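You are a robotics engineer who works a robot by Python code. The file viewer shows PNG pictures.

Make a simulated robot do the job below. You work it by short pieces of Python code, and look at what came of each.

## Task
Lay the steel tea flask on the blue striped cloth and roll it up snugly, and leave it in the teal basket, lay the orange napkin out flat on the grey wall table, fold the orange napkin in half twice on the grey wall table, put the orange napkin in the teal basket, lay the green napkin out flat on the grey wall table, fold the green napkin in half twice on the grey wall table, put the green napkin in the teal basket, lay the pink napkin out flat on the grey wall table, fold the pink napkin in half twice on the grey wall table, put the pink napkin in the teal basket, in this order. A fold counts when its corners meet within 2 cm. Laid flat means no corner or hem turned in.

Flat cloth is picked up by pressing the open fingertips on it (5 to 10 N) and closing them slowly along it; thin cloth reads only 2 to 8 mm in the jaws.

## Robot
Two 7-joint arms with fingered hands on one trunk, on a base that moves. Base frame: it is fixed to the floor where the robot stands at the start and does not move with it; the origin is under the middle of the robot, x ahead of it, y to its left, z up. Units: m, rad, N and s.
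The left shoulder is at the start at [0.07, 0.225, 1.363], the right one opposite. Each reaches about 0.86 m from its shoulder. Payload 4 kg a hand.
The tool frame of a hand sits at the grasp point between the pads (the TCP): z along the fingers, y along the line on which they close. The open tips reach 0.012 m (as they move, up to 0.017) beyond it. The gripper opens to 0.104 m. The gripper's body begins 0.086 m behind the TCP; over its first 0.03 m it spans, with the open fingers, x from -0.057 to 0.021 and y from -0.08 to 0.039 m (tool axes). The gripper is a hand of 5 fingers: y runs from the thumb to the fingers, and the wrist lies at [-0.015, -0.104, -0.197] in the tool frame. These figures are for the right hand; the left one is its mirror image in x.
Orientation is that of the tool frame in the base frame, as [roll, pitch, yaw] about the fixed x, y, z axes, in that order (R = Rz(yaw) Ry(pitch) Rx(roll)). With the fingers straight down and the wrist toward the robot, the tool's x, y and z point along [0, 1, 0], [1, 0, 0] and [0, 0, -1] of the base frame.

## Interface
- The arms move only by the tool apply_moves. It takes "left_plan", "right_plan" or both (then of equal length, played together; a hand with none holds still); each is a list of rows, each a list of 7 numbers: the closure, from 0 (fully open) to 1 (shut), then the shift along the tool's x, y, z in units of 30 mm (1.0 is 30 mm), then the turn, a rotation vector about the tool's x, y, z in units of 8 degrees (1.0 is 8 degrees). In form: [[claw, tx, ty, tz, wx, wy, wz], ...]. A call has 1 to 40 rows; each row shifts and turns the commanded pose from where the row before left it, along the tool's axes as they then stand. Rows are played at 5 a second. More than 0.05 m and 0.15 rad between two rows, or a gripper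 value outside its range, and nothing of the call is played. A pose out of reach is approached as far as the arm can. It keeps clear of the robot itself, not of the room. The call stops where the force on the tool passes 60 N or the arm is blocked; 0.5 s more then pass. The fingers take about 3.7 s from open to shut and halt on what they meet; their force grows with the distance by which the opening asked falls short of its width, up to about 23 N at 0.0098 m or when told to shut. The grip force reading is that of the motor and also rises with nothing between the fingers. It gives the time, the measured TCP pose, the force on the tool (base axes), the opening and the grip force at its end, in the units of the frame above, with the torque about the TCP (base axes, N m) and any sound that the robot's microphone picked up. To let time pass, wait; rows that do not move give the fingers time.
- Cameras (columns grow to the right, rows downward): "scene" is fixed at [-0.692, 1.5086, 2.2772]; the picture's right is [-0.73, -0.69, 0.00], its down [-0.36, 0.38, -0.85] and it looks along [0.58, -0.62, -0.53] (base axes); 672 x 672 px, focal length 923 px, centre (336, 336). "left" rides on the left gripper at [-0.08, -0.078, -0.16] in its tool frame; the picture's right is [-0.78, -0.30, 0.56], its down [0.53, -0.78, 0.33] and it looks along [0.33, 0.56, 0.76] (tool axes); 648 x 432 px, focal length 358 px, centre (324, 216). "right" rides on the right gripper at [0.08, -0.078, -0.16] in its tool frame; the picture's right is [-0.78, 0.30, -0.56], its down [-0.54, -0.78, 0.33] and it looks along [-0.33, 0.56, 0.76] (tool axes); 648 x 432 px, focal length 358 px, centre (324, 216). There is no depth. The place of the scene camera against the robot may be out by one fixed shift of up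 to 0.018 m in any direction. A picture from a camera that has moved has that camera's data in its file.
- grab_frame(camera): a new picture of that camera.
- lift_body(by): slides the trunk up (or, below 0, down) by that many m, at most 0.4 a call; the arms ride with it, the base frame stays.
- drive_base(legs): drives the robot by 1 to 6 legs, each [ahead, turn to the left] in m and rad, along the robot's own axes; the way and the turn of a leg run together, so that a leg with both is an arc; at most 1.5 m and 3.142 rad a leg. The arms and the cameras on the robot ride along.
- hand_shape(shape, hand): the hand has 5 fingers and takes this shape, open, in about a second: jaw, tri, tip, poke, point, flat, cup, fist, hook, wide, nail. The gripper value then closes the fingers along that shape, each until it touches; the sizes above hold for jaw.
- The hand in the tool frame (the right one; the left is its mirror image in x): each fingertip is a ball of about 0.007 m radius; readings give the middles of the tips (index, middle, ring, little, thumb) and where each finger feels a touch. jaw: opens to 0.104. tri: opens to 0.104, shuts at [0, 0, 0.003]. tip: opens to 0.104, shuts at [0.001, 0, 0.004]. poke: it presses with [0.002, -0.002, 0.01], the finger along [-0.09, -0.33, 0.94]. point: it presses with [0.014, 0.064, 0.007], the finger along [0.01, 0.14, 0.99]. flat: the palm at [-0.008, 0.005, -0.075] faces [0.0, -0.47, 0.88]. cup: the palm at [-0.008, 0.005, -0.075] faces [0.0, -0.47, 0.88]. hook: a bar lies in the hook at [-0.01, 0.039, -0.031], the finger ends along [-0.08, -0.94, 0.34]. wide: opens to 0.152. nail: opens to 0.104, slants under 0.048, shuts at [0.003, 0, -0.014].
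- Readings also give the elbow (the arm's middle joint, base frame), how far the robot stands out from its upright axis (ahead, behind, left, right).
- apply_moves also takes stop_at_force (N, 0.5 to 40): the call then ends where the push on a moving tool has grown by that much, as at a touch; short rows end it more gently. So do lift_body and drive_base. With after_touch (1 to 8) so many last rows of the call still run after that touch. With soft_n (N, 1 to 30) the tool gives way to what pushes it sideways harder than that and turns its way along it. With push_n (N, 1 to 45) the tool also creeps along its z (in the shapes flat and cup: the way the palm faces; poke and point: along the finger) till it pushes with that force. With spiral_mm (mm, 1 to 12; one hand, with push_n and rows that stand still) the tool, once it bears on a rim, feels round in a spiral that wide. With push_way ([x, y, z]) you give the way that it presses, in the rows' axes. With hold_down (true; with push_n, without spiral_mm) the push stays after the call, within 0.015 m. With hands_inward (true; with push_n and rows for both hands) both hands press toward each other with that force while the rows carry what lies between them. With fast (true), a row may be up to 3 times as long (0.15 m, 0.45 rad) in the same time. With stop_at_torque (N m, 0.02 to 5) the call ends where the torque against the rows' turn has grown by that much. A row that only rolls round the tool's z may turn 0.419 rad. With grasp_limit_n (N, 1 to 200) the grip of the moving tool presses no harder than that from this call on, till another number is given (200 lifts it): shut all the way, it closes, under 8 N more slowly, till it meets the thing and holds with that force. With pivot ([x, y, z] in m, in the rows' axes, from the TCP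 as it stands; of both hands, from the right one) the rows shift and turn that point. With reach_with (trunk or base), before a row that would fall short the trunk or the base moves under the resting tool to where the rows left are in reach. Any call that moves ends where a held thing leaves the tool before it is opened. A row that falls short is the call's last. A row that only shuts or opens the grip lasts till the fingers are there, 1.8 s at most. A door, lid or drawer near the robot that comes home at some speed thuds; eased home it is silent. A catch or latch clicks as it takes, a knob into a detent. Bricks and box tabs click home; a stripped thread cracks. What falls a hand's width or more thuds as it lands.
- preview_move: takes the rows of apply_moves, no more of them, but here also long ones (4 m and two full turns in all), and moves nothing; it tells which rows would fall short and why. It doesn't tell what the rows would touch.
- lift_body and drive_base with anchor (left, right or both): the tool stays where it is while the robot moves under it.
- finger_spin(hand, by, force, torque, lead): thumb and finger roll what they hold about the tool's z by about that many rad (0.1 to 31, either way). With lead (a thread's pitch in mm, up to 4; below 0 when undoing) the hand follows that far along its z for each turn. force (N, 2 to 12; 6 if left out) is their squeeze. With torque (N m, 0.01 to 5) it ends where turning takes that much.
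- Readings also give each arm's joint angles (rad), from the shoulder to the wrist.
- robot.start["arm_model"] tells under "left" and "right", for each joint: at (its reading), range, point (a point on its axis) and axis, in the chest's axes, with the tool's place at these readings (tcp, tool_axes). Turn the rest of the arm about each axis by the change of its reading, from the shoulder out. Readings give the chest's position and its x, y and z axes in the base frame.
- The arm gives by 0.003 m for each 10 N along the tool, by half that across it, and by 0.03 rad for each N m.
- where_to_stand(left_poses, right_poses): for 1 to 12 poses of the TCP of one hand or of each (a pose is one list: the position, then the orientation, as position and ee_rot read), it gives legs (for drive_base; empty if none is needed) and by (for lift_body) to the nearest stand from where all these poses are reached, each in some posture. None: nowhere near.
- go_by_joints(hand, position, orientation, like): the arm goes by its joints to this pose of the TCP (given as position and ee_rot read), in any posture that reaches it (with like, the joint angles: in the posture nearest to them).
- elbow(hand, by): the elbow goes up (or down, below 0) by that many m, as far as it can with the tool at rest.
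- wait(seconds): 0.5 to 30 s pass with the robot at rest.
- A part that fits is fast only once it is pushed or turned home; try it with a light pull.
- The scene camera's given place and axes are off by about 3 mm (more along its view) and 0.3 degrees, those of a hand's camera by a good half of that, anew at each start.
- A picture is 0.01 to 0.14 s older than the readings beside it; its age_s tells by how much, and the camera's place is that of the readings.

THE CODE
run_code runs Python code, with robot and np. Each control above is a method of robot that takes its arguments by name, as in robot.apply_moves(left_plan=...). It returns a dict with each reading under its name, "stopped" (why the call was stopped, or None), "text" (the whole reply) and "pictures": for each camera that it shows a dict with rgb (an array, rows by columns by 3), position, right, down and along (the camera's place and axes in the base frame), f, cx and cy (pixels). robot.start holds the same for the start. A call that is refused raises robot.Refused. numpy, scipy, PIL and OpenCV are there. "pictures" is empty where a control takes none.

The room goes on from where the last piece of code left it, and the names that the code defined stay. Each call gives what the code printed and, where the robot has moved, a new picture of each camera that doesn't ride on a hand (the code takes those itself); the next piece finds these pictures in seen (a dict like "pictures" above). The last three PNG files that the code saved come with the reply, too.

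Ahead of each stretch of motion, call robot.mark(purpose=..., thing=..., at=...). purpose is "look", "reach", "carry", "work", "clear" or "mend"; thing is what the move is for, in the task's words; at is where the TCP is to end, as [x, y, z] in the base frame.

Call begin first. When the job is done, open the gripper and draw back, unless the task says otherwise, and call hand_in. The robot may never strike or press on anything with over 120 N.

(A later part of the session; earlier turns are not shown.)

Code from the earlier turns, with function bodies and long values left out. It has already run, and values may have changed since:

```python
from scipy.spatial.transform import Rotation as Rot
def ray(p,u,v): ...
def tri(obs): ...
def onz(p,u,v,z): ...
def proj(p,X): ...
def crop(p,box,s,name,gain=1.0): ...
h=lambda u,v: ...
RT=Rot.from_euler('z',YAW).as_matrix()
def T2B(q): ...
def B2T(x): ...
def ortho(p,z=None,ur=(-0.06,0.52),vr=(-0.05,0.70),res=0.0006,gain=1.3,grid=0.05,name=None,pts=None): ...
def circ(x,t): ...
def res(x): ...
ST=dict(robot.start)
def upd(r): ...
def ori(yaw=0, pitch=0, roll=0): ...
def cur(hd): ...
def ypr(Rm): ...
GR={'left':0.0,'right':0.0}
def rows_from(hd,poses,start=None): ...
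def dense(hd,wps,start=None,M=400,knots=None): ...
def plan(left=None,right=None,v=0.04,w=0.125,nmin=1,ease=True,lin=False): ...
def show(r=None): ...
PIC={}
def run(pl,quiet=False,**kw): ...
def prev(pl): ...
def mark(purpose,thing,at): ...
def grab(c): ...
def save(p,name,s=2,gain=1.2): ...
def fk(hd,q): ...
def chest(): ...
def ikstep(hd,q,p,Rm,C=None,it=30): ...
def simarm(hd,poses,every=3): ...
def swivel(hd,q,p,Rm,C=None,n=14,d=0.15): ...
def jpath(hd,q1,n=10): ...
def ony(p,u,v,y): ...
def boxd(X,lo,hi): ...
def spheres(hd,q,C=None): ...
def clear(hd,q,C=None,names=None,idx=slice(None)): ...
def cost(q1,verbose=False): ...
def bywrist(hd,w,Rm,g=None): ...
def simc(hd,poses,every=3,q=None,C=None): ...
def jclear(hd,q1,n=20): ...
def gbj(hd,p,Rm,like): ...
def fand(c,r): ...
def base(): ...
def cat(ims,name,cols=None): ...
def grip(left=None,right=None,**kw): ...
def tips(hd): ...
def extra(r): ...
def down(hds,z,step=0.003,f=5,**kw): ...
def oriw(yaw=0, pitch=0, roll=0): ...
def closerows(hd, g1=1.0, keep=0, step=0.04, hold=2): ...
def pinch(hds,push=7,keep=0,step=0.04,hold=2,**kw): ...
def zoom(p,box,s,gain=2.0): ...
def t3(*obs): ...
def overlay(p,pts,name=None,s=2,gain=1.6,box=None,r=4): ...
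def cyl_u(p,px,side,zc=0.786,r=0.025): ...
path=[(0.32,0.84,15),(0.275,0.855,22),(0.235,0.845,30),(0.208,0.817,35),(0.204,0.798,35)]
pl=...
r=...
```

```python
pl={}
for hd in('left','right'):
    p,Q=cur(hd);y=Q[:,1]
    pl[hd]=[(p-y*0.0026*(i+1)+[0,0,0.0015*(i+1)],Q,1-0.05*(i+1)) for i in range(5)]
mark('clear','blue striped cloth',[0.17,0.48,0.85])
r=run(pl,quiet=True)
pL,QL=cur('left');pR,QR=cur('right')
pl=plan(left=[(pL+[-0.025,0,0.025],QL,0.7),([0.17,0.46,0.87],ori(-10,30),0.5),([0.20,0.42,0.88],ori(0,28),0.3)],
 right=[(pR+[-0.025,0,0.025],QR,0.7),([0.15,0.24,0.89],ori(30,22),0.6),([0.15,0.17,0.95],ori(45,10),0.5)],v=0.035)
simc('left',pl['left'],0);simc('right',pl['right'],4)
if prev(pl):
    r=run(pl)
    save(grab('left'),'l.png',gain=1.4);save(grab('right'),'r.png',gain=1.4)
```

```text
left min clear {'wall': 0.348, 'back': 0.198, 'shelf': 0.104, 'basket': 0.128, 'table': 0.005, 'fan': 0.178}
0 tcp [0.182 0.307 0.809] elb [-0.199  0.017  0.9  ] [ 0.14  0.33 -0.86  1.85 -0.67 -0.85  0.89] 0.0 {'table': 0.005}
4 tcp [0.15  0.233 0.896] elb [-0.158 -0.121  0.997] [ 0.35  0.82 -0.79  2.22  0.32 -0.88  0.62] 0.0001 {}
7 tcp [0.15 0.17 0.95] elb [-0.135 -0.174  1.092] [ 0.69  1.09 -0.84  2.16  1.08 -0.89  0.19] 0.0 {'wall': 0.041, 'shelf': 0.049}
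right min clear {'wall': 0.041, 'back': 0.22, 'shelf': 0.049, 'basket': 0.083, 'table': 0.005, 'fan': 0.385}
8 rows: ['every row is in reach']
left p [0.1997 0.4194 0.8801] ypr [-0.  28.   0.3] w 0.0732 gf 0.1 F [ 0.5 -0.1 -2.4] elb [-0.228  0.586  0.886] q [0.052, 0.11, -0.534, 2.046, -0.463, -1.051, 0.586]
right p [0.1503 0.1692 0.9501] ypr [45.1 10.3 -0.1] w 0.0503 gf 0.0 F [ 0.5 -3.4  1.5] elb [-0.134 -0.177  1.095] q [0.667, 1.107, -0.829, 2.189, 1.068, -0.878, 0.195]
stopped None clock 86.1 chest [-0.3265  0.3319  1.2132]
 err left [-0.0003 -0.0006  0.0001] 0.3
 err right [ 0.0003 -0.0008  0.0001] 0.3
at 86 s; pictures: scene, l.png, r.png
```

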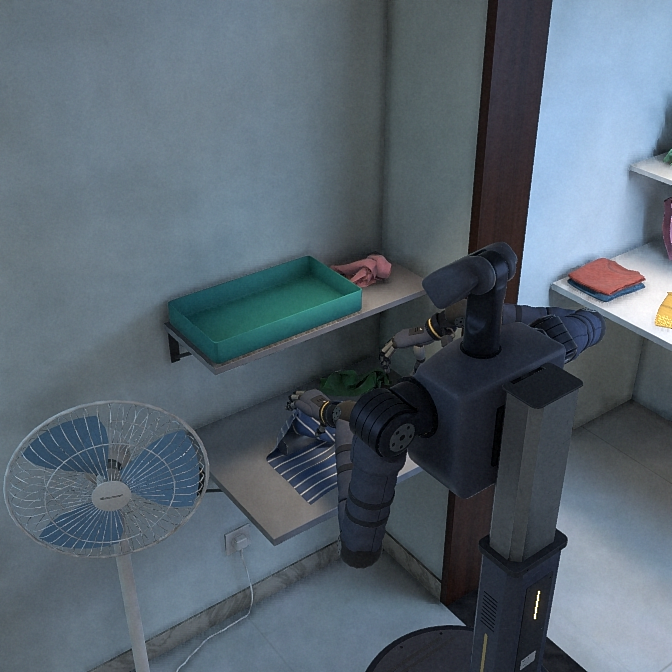

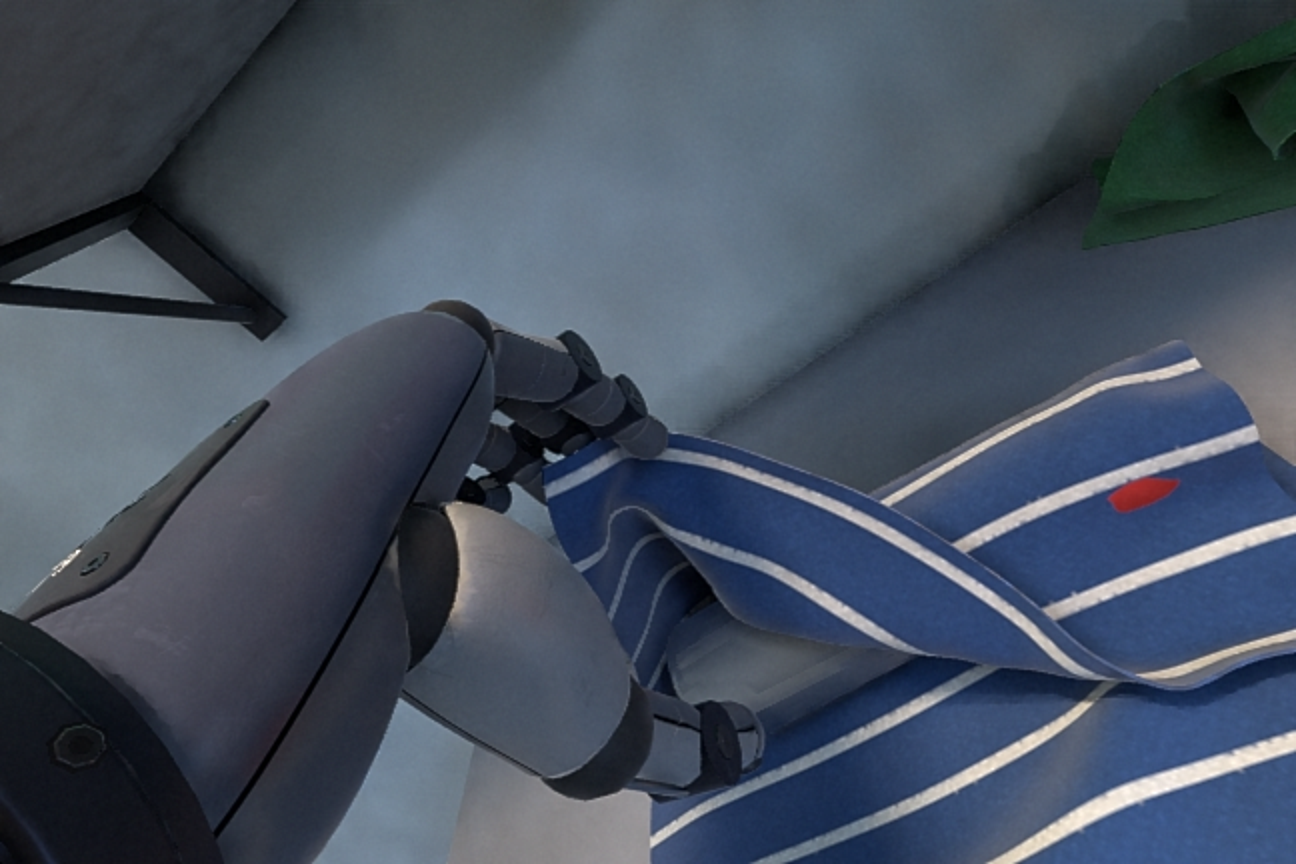

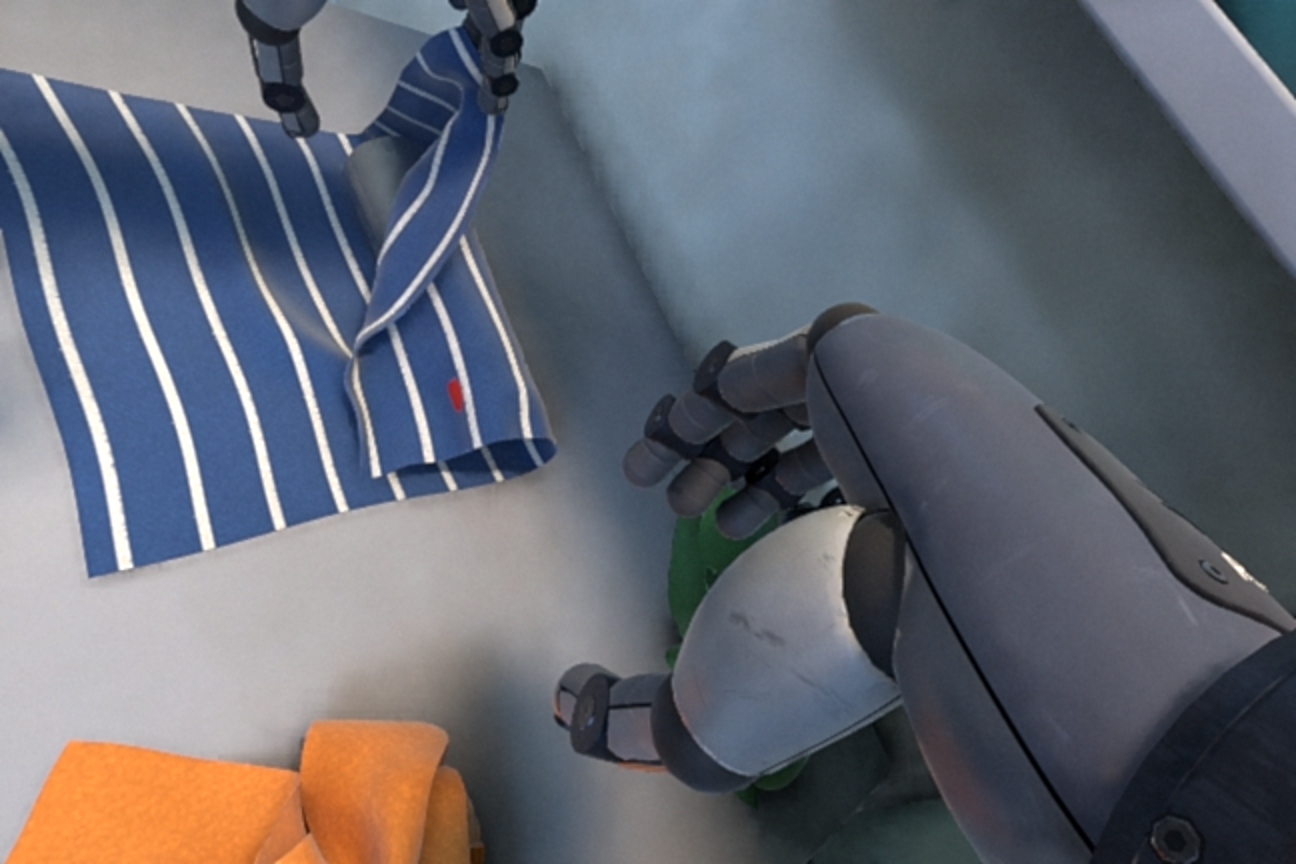

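```python
cat([zoom(PIC['left'],(230,160,380,300),5,2.2),zoom(PIC['right'],(190,0,290,110),6,2.2)],'z.png');print(tips('left'),ST['left_fingertips'])
ortho(PIC['right'],z=0.762,ur=(0.0,0.36),vr=(0.2,0.6),res=0.0005,gain=1.3,grid=0.02,name='o.png')
```

```text
[[0.2397 0.4131 0.8965]
 [0.2398 0.4294 0.8969]
 [0.2381 0.4471 0.9012]
 [0.2327 0.4608 0.9117]
 [0.1622 0.4186 0.857 ]] [[-0.0062, 0.043, 0.0043], [0.0101, 0.0433, 0.004], [0.0278, 0.0438, -0.0005], [0.0416, 0.0439, -0.0122], [-0.0009, -0.044, 0.0028]]
at 86 s; pictures: z.png, o.png
```

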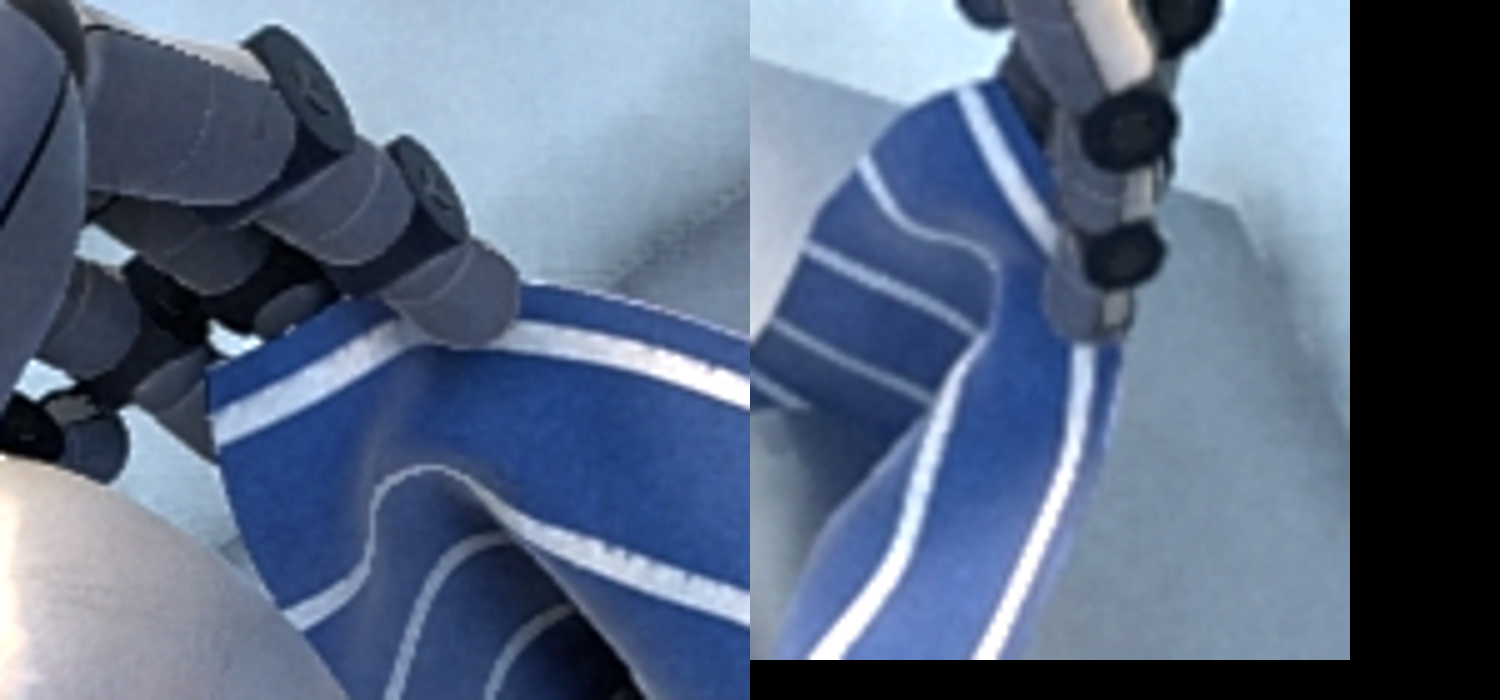

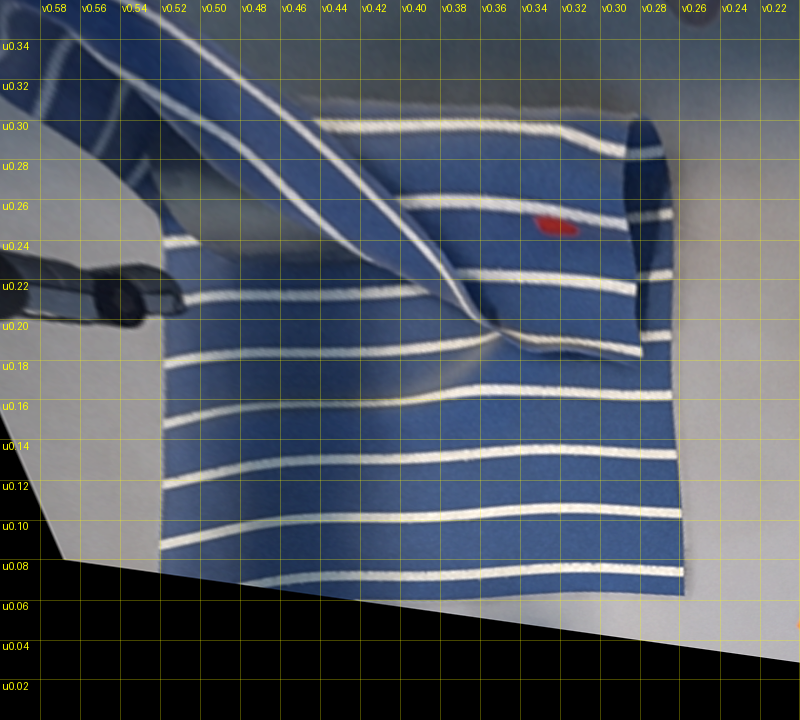

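```python
pl=plan(left=[([0.165,0.455,0.86],ori(0,18),0.25),([0.14,0.478,0.815],ori(0,5),0.15),([0.133,0.48,0.785],ori(0,0),0.05)],v=0.025,w=0.09)
simc('left',pl['left'],0)
if prev(pl):
    mark('mend','blue striped cloth',[0.133,0.48,0.785])
    r=run(pl)
    save(grab('right'),'r0.png',gain=1.4)
    r=upd(robot.hand_shape(shape='tip',hand='left'));GR['left']=0;extra(r)
    save(grab('left'),'l.png',gain=1.4);save(grab('right'),'r.png',gain=1.4)
```

```text
left min clear {'wall': 0.356, 'back': 0.206, 'shelf': 0.108, 'basket': 0.132, 'table': 0.013, 'fan': 0.196}
7 rows: ['every row is in reach']
left p [0.1331 0.4802 0.7841] ypr [ 0.1  0.  -0.4] w 0.0967 gf 0.1 F [ 0.1 -0.2  0. ] elb [-0.233  0.641  0.894] q [0.044, 0.278, -0.447, 2.011, -0.024, -1.347, 0.51]
right p [0.1502 0.1696 0.9499] ypr [45.  10.3 -0.1] w 0.0503 gf 0.0 F [ 0.4 -3.5  1.4] elb [-0.134 -0.177  1.095] q [0.665, 1.107, -0.829, 2.189, 1.066, -0.878, 0.197]
stopped None clock 87.9 chest [-0.3267  0.332   1.213 ]
 err left [ 0.0001  0.0002 -0.0009] 0.4
['left_ft_torque: [0.05, -0.18, -0.1]', 'left_shape: tip', 'left_fingertips: [[0.0005, 0.0565, 0.0031], [0.0092, -0.0027, -0.0448], [0.0249, -0.0066, -0.0507], [0.0368, -0.0092, -0.0563], [-0.0003, -0.0588, 0.0008]]', 'right_ft_torque: [0.12, 0.4, 0.38]', 'right_shape: jaw', 'right_fingertips: [[0.0056, 0.0326, 0.004], [-0.011, 0.0331, 0.0044], [-0.0279, 0.0327, 0.0013], [-0.043, 0.0359, -0.0118], [-0.001, -0.0339, 0.0032]]']
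at 91 s; pictures: scene, r0.png, l.png, r.png
```

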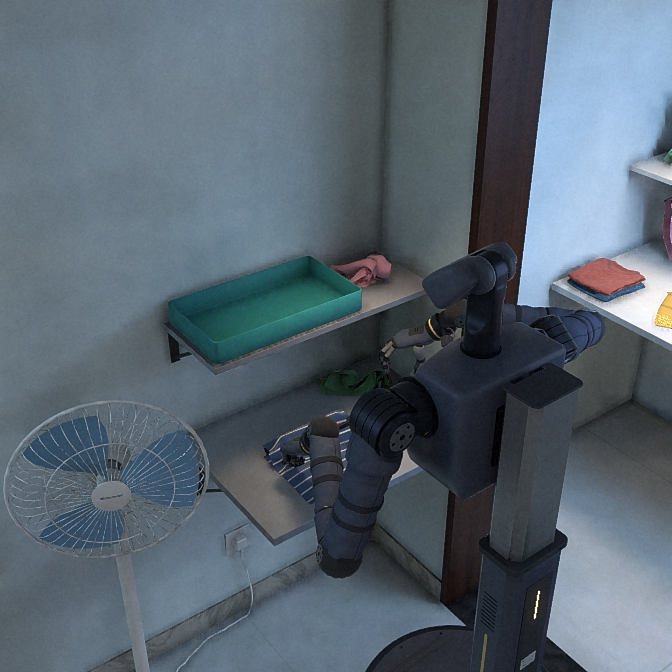

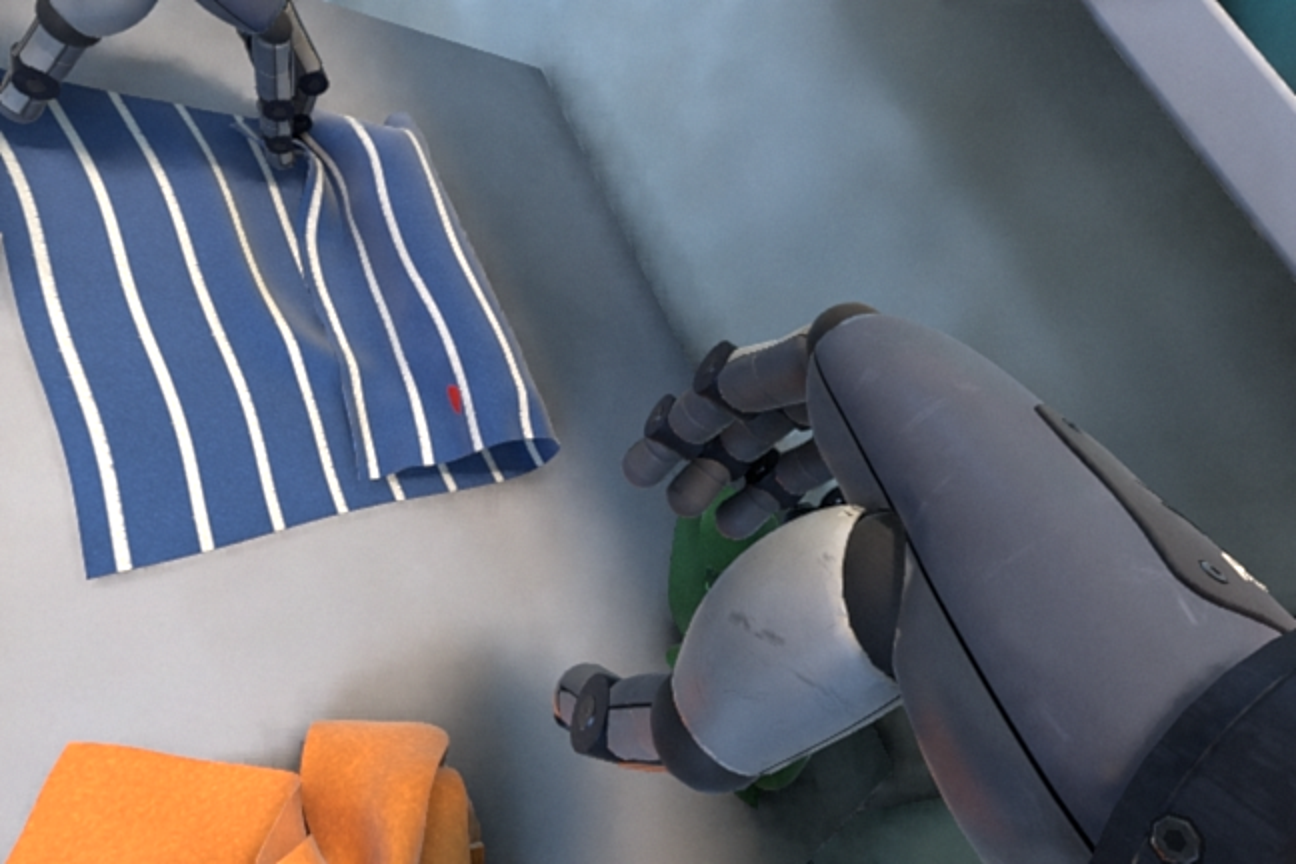

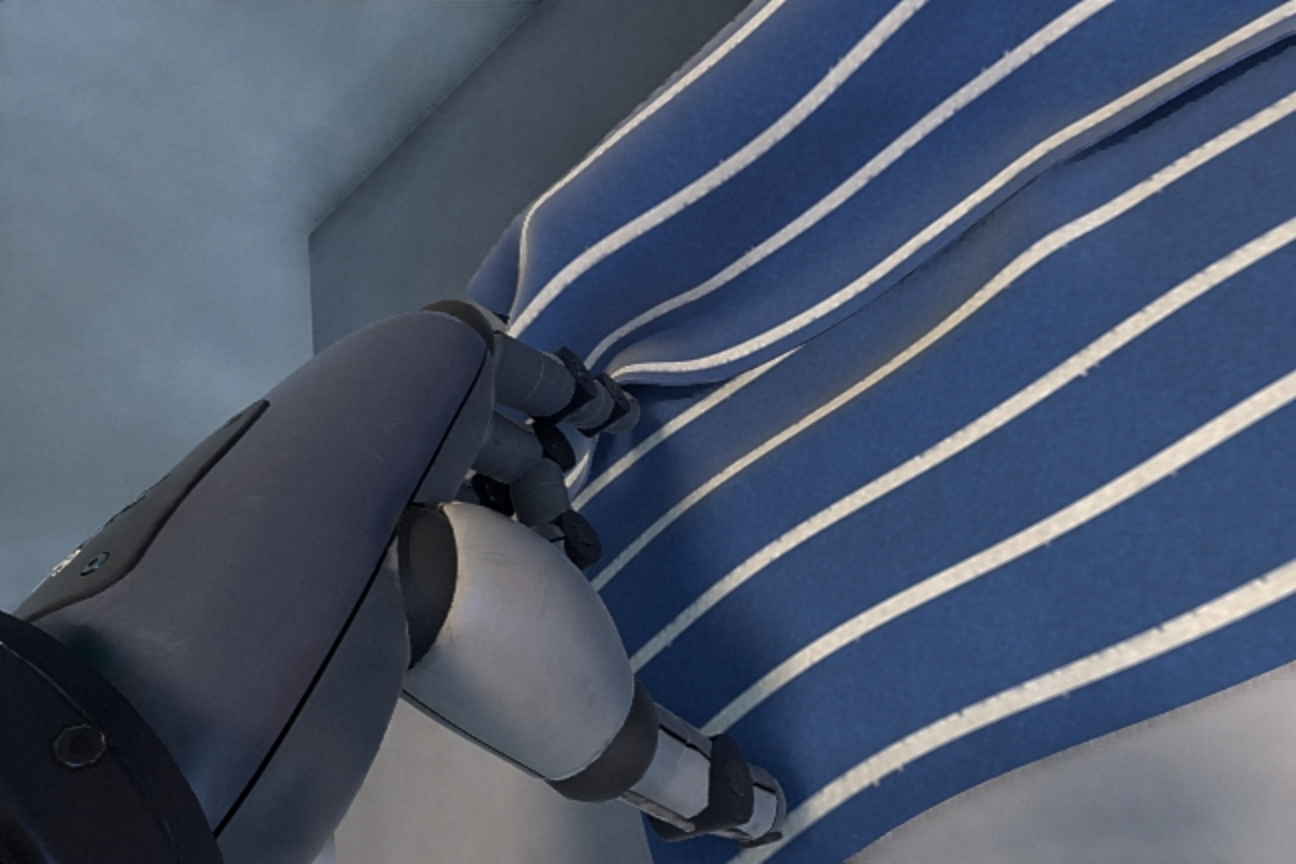

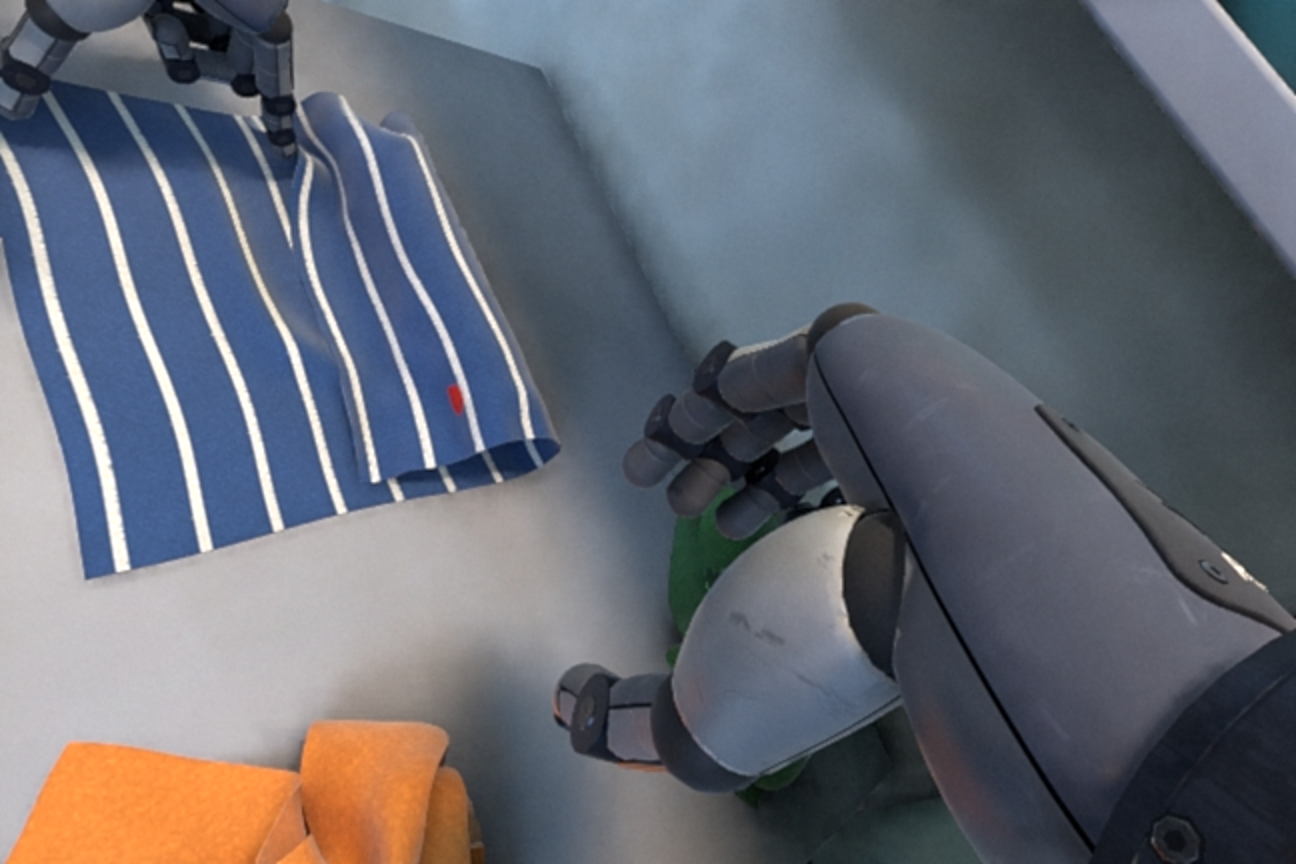

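```python
pl=plan(left=[([0.12,0.475,0.80],ori(0,0)),([0.15,0.44,0.85],ori(0,14)),([0.235,0.385,0.865],ori(0,28))],v=0.035)
simc('left',pl['left'],0)
if prev(pl):
    mark('reach','blue striped cloth',[0.27,0.385,0.746])
    r=run(pl)
    r=upd(robot.hand_shape(shape='flat',hand='left'));extra(r);print(tips('left'))
    save(grab('left'),'l.png',gain=1.4);save(grab('right'),'r.png',gain=1.4)
```

```text
left min clear {'wall': 0.31, 'back': 0.163, 'shelf': 0.112, 'basket': 0.136, 'table': 0.024, 'fan': 0.195}
7 rows: ['every row is in reach']
left p [0.2349 0.3848 0.8649] ypr [ 0.1 28.  -0.1] w 0.0948 gf 0.1 F [ 1.1  0.  -1.1] elb [-0.156  0.615  0.905] q [0.29, 0.206, -0.771, 1.859, -0.471, -1.121, 0.888]
right p [0.1502 0.1695 0.9499] ypr [45.  10.3 -0.1] w 0.0503 gf 0.1 F [ 0.  -2.7  1.9] elb [-0.134 -0.177  1.095] q [0.665, 1.107, -0.829, 2.189, 1.066, -0.878, 0.197]
stopped None clock 95.3 chest [-0.3266  0.3319  1.2129]
 err left [-0.0001 -0.0002 -0.0001] 0.2
['left_ft_torque: [-0.06, -0.17, -0.17]', 'left_shape: flat', 'left_fingertips: [[-0.0115, 0.0925, -0.0203], [0.0106, 0.1031, -0.0171], [0.0319, 0.0915, -0.0177], [0.0574, 0.0664, -0.0291], [-0.0482, 0.0528, -0.0454]]', 'right_ft_torque: [-0.12, 0.45, 0.43]', 'right_shape: jaw', 'right_fingertips: [[0.0056, 0.0326, 0.004], [-0.011, 0.0331, 0.0044], [-0.0279, 0.0327, 0.0013], [-0.043, 0.0359, -0.0118], [-0.001, -0.0339, 0.0032]]']
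[[0.3073 0.3736 0.9264]
 [0.3181 0.3957 0.9285]
 [0.3076 0.417  0.9235]
 [0.28   0.4424 0.9217]
 [0.2605 0.3368 0.93  ]]
at 97 s; pictures: scene, l.png, r.png
```

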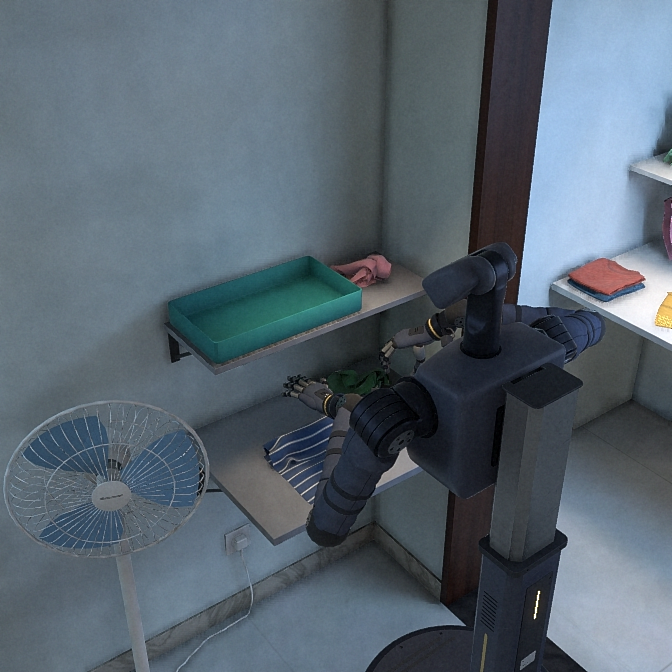

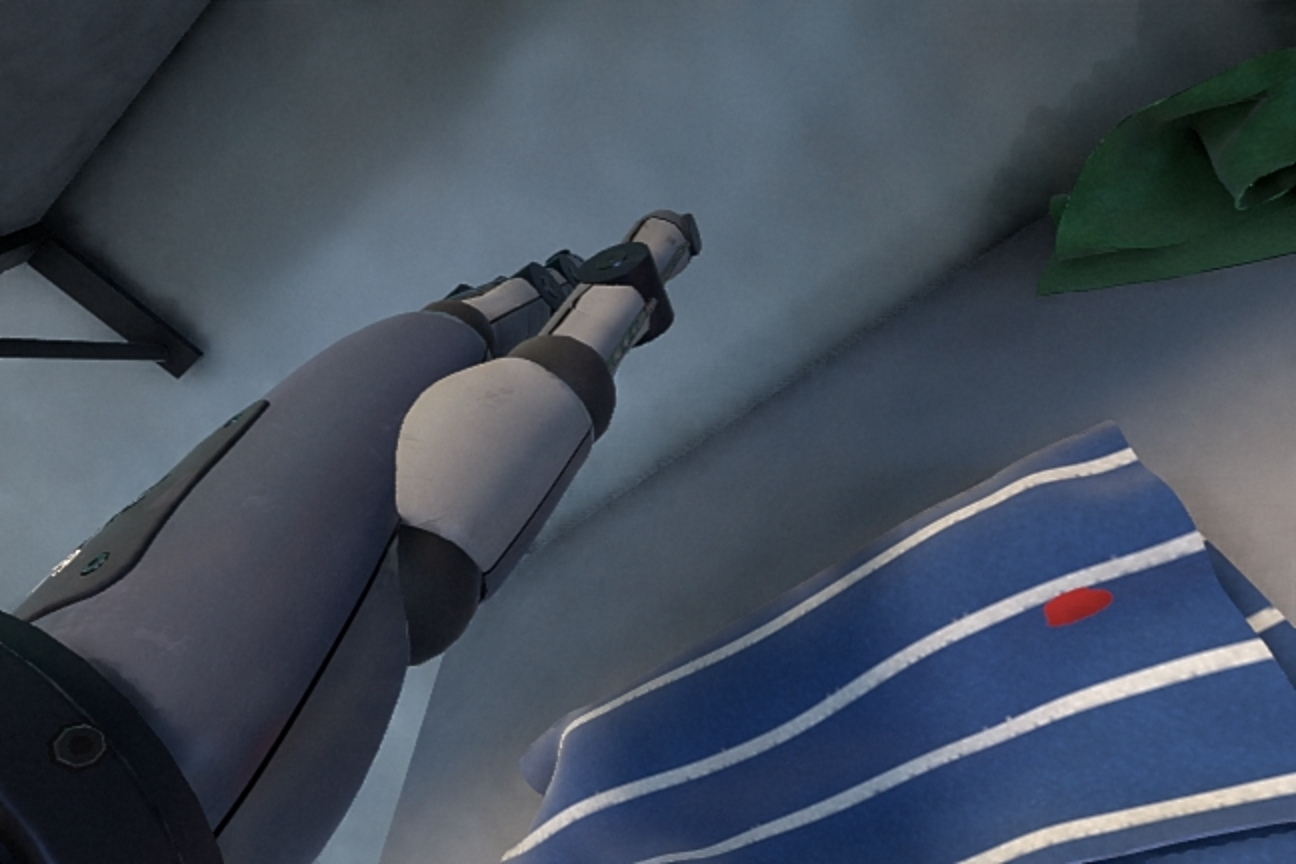

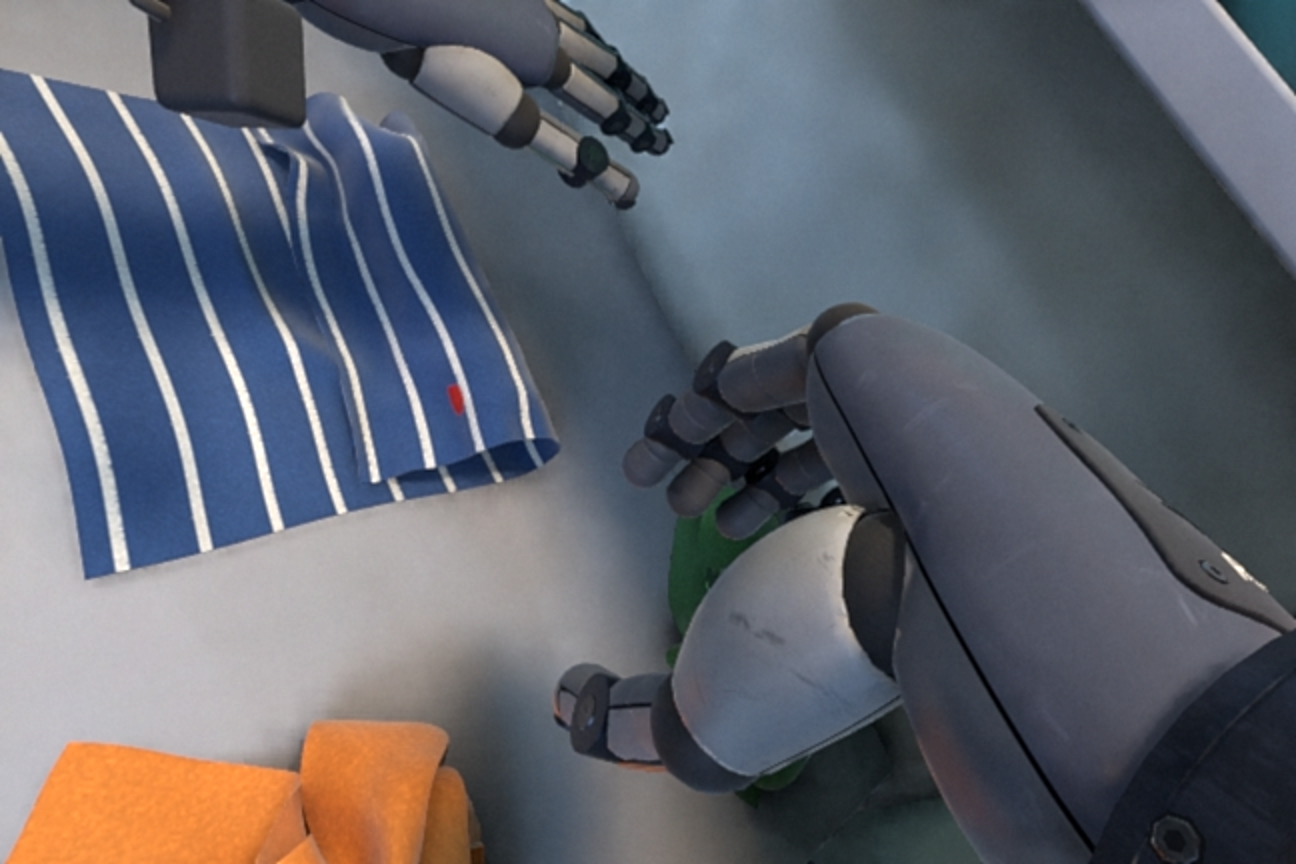

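```python
Lc,Rc=PIC['left'],PIC['right'];p,Q=cur('left')
for nm,a,b in[('iMCP',(455,325),(553,68)),('tMCP',(560,385),(514,122)),('tCMC',(440,590),(403,62)),('tIP',(625,285),(585,163)),('ttip',(663,243),(617,187))]:
    x,e=t3((Lc,*a),(Rc,*b));print(nm,x-p,e)
print('red',t3((Lc,1078,607),(Rc,456,400)))
print('fold right',t3((Lc,1113,422),(Rc,557,443)),'stripe4 right',t3((Lc,1137,455),(Rc,528,440)),'s3',t3((Lc,1203,540),(Rc,479,452)),'s2',t3((Lc,1268,648),(Rc,429,467)))
print('hem corner',B2T(onz(Rc,*h(370,484),0.765)),'near corner',B2T(onz(Rc,*h(85,579),0.761)))
for px in[(600,702),(750,624),(900,525),(1020,460)]:print(cyl_u(Lc,h(*px),1,r=0.027))
for px in[(425,160),(470,262),(525,385)]:print(cyl_u(Rc,h(*px),1,r=0.027))
```

```text
iMCP [-0.0171 -0.0162  0.0856] [0.0002 0.0002]
tMCP [-0.032  -0.0301  0.0679] [0.001 0.001]
tCMC [-0.0771 -0.018   0.0714] [0.0002 0.0002]
tIP [ 0.0017 -0.042   0.0655] [0.0012 0.0012]
ttip [ 0.0178 -0.0509  0.0634] [0.0011 0.0011]
red (array([0.228 , 0.3052, 0.7888]), array([0.0007, 0.0007]))
fold right (array([0.2738, 0.2678, 0.7971]), array([0.0004, 0.0004])) stripe4 right (array([0.2526, 0.2707, 0.8019]), array([0.001, 0.001])) s3 (array([0.2276, 0.2722, 0.792 ]), array([0.0011, 0.0011])) s2 (array([0.2078, 0.2755, 0.7738]), array([0.0009, 0.0009]))
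hem corner [0.178 0.275 0.765] near corner [0.0615 0.2586 0.761 ]
(np.float64(0.2454), np.float64(0.462))
(np.float64(0.2443), np.float64(0.395))
(np.float64(0.2515), np.float64(0.336))
(np.float64(0.2514), np.float64(0.295))
(np.float64(0.24), np.float64(0.463))
(np.float64(0.241), np.float64(0.387))
(np.float64(0.2426), np.float64(0.303))
at 97 s; pictures: none, as the robot has not moved
```

```python
pl=plan(left=[([0.285,0.402,0.81],ori(0,28)),([0.295,0.404,0.768],ori(0,28))],v=0.025)
simc('left',pl['left'],0)
if prev(pl):
    r=run(pl);extra(r)
    mark('work','blue striped cloth',[0.10,0.404,0.76])
    r=grip(left=[0]*6,push_n=4);extra(r)
    save(grab('left'),'l.png',gain=1.4);save(grab('right'),'r.png',gain=1.4)
```

```text
left min clear {'wall': 0.313, 'back': 0.103, 'shelf': 0.116, 'basket': 0.14, 'table': -0.012, 'fan': 0.17}
6 rows: ['every row is in reach']
left p [0.2947 0.4037 0.7674] ypr [-0.4 27.9  0. ] w 0.0 gf 0.0 F [ 1.4 -0.2 -1.6] elb [-0.14   0.604  0.91 ] q [0.342, 0.169, -0.737, 1.428, -0.555, -0.771, 1.054]
right p [0.1502 0.1695 0.9499] ypr [45.  10.3 -0.1] w 0.0503 gf 0.0 F [-0.1 -2.9  1.8] elb [-0.134 -0.177  1.095] q [0.665, 1.107, -0.829, 2.189, 1.066, -0.878, 0.197]
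stopped None clock 98.3 chest [-0.3267  0.332   1.213 ]
 err left [-0.0003 -0.0003 -0.0006] 0.4
['left_ft_torque: [-0.02, -0.34, -0.22]', 'left_shape: flat', 'left_fingertips: [[-0.0105, 0.0931, -0.0209], [0.0098, 0.1058, -0.0189], [0.0308, 0.0949, -0.0198], [0.0548, 0.0747, -0.0366], [-0.0401, 0.0561, -0.0471]]', 'right_ft_torque: [-0.16, 0.18, 0.41]', 'right_shape: jaw', 'right_fingertips: [[0.0056, 0.0326, 0.004], [-0.011, 0.0331, 0.0044], [-0.0279, 0.0327, 0.0013], [-0.043, 0.0359, -0.0118], [-0.001, -0.0339, 0.0032]]']
left p [0.2947 0.4041 0.7539] ypr [-0.3 27.8 -0.1] w 0.0 gf 0.1 F [0.6 0.1 0.9] elb [-0.141  0.6    0.908] q [0.335, 0.157, -0.73, 1.381, -0.592, -0.735, 1.086]
right p [0.15   0.1695 0.9501] ypr [45.  10.3 -0.1] w 0.0503 gf 0.2 F [ 0.1 -2.4  1.3] elb [-0.134 -0.177  1.095] q [0.665, 1.107, -0.829, 2.189, 1.066, -0.878, 0.197]
stopped None clock 99.8 chest [-0.327   0.3319  1.213 ]
['left_mean force: [1.25, -0.3, -1.6]', 'left_ft_torque: [-0.15, -0.14, -0.13]', 'left_shape: flat', 'left_fingertips: [[-0.0105, 0.0931, -0.0209], [0.0098, 0.1058, -0.0189], [0.0308, 0.0949, -0.0198], [0.0548, 0.0747, -0.0366], [-0.0401, 0.0561, -0.0471]]', 'right_mean force: [-0.63, -2.67, 1.83]', 'right_ft_torque: [-0.13, 0.27, 0.26]', 'right_shape: jaw', 'right_fingertips: [[0.0056, 0.0326, 0.004], [-0.011, 0.0331, 0.0044], [-0.0279, 0.0327, 0.0013], [-0.043, 0.0359, -0.0118], [-0.001, -0.0339, 0.0032]]']
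at 100 s; pictures: scene, l.png, r.png
```

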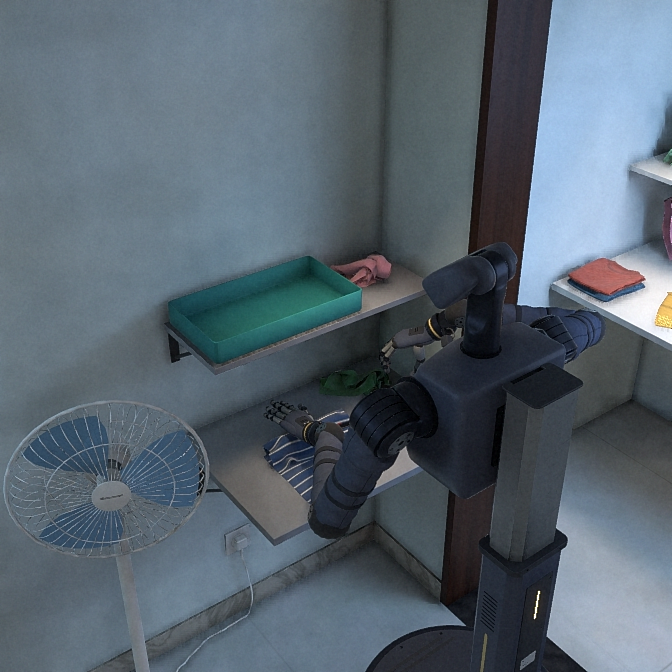

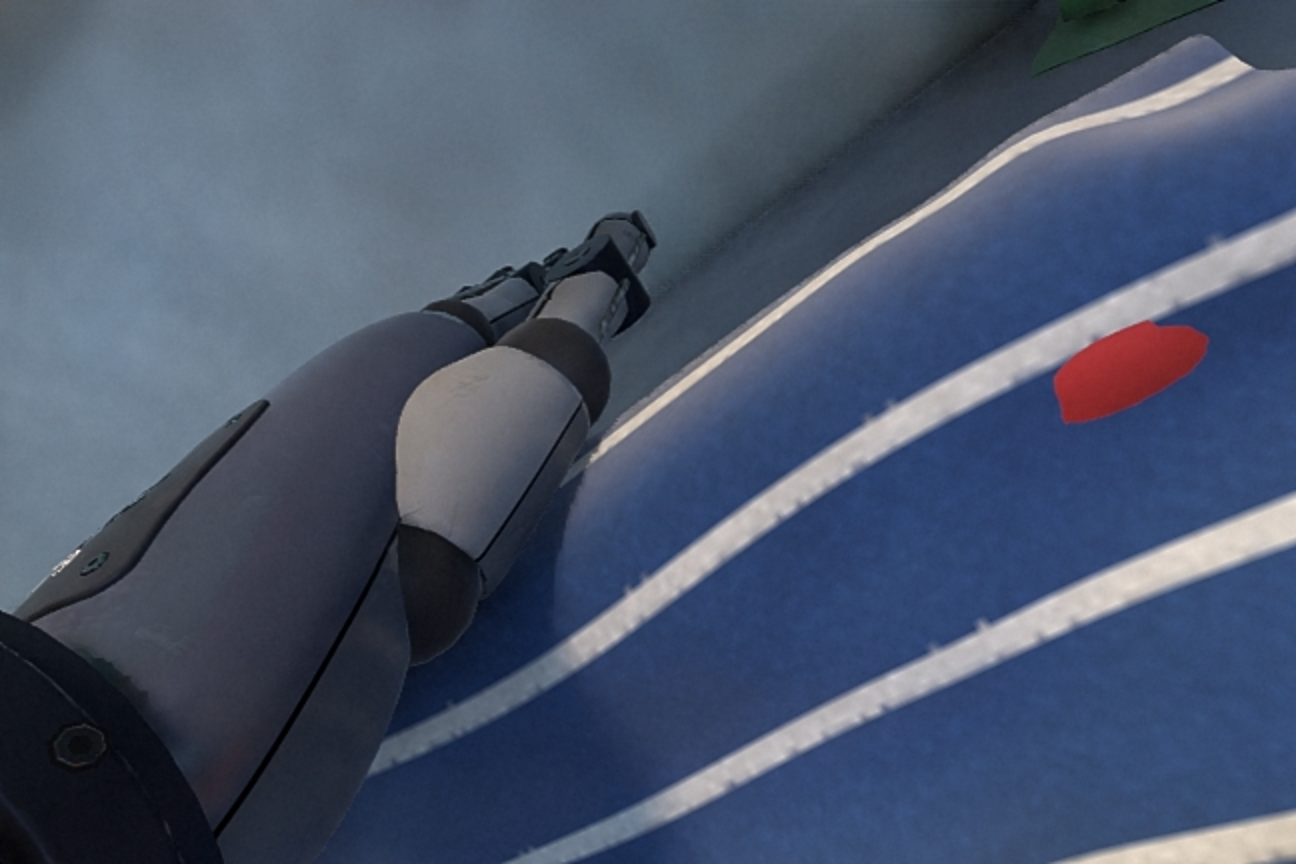

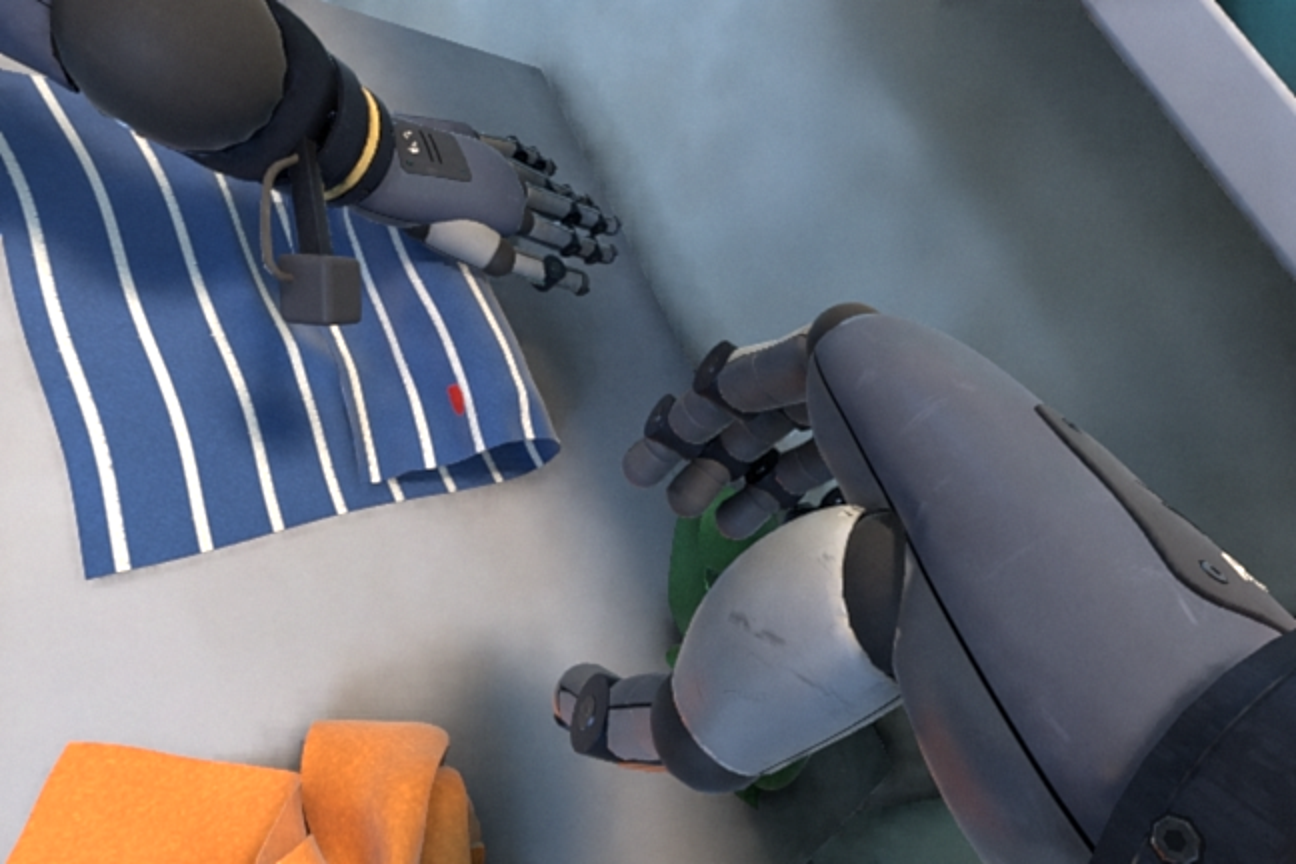

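```python
def stroke(hd,du,dv=0,step=0.006,pre=2,push=4,dz=0,dpitch=0):
    p,Q=cur(hd);n=int(np.ceil(np.hypot(du,dv)/step))
    pl={hd:[(p,Q,GR[hd])]*pre+[(p+np.array([du,dv,dz])*(i+1)/n,Rot.from_euler('y',-dpitch*(i+1)/n,degrees=True).as_matrix()@Q,GR[hd]) for i in range(n)]}
    r=run(pl,push_n=push);extra(r);return r
r=stroke('left',-0.10)
save(grab('left'),'l.png',gain=1.4);save(grab('right'),'r.png',gain=1.4)
```

```text
left p [0.1952 0.4027 0.7528] ypr [-0.4 28.3 -0.3] w 0.0 gf 0.0 F [ 0.7 -1.9  5. ] elb [-0.227  0.621  0.89 ] q [0.07, 0.227, -0.733, 1.691, -0.723, -0.819, 1.1]
right p [0.1496 0.1692 0.9502] ypr [45.  10.4 -0.1] w 0.0503 gf 0.0 F [ 0.2 -1.4  2.2] elb [-0.134 -0.177  1.095] q [0.665, 1.107, -0.829, 2.189, 1.066, -0.878, 0.197]
stopped None clock 104.1 chest [-0.3275  0.3317  1.213 ]
 err left [ 0.0005 -0.0014 -0.0011] 0.5
['left_ft_torque: [-0.14, -0.55, -0.15]', 'left_shape: flat', 'left_fingertips: [[-0.0111, 0.0939, -0.0205], [0.0098, 0.1058, -0.0189], [0.0308, 0.0949, -0.0198], [0.0548, 0.0747, -0.0366], [-0.0349, 0.0583, -0.0477]]', 'left_touch: [-, -, -, -, [-0.0273, 0.0286, -0.0588]]', 'right_ft_torque: [-0.17, 0.59, 0.42]', 'right_shape: jaw', 'right_fingertips: [[0.0056, 0.0326, 0.004], [-0.011, 0.0331, 0.0044], [-0.0279, 0.0327, 0.0013], [-0.043, 0.0359, -0.0118], [-0.001, -0.0339, 0.0032]]']
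at 105 s; pictures: scene, l.png, r.png
```

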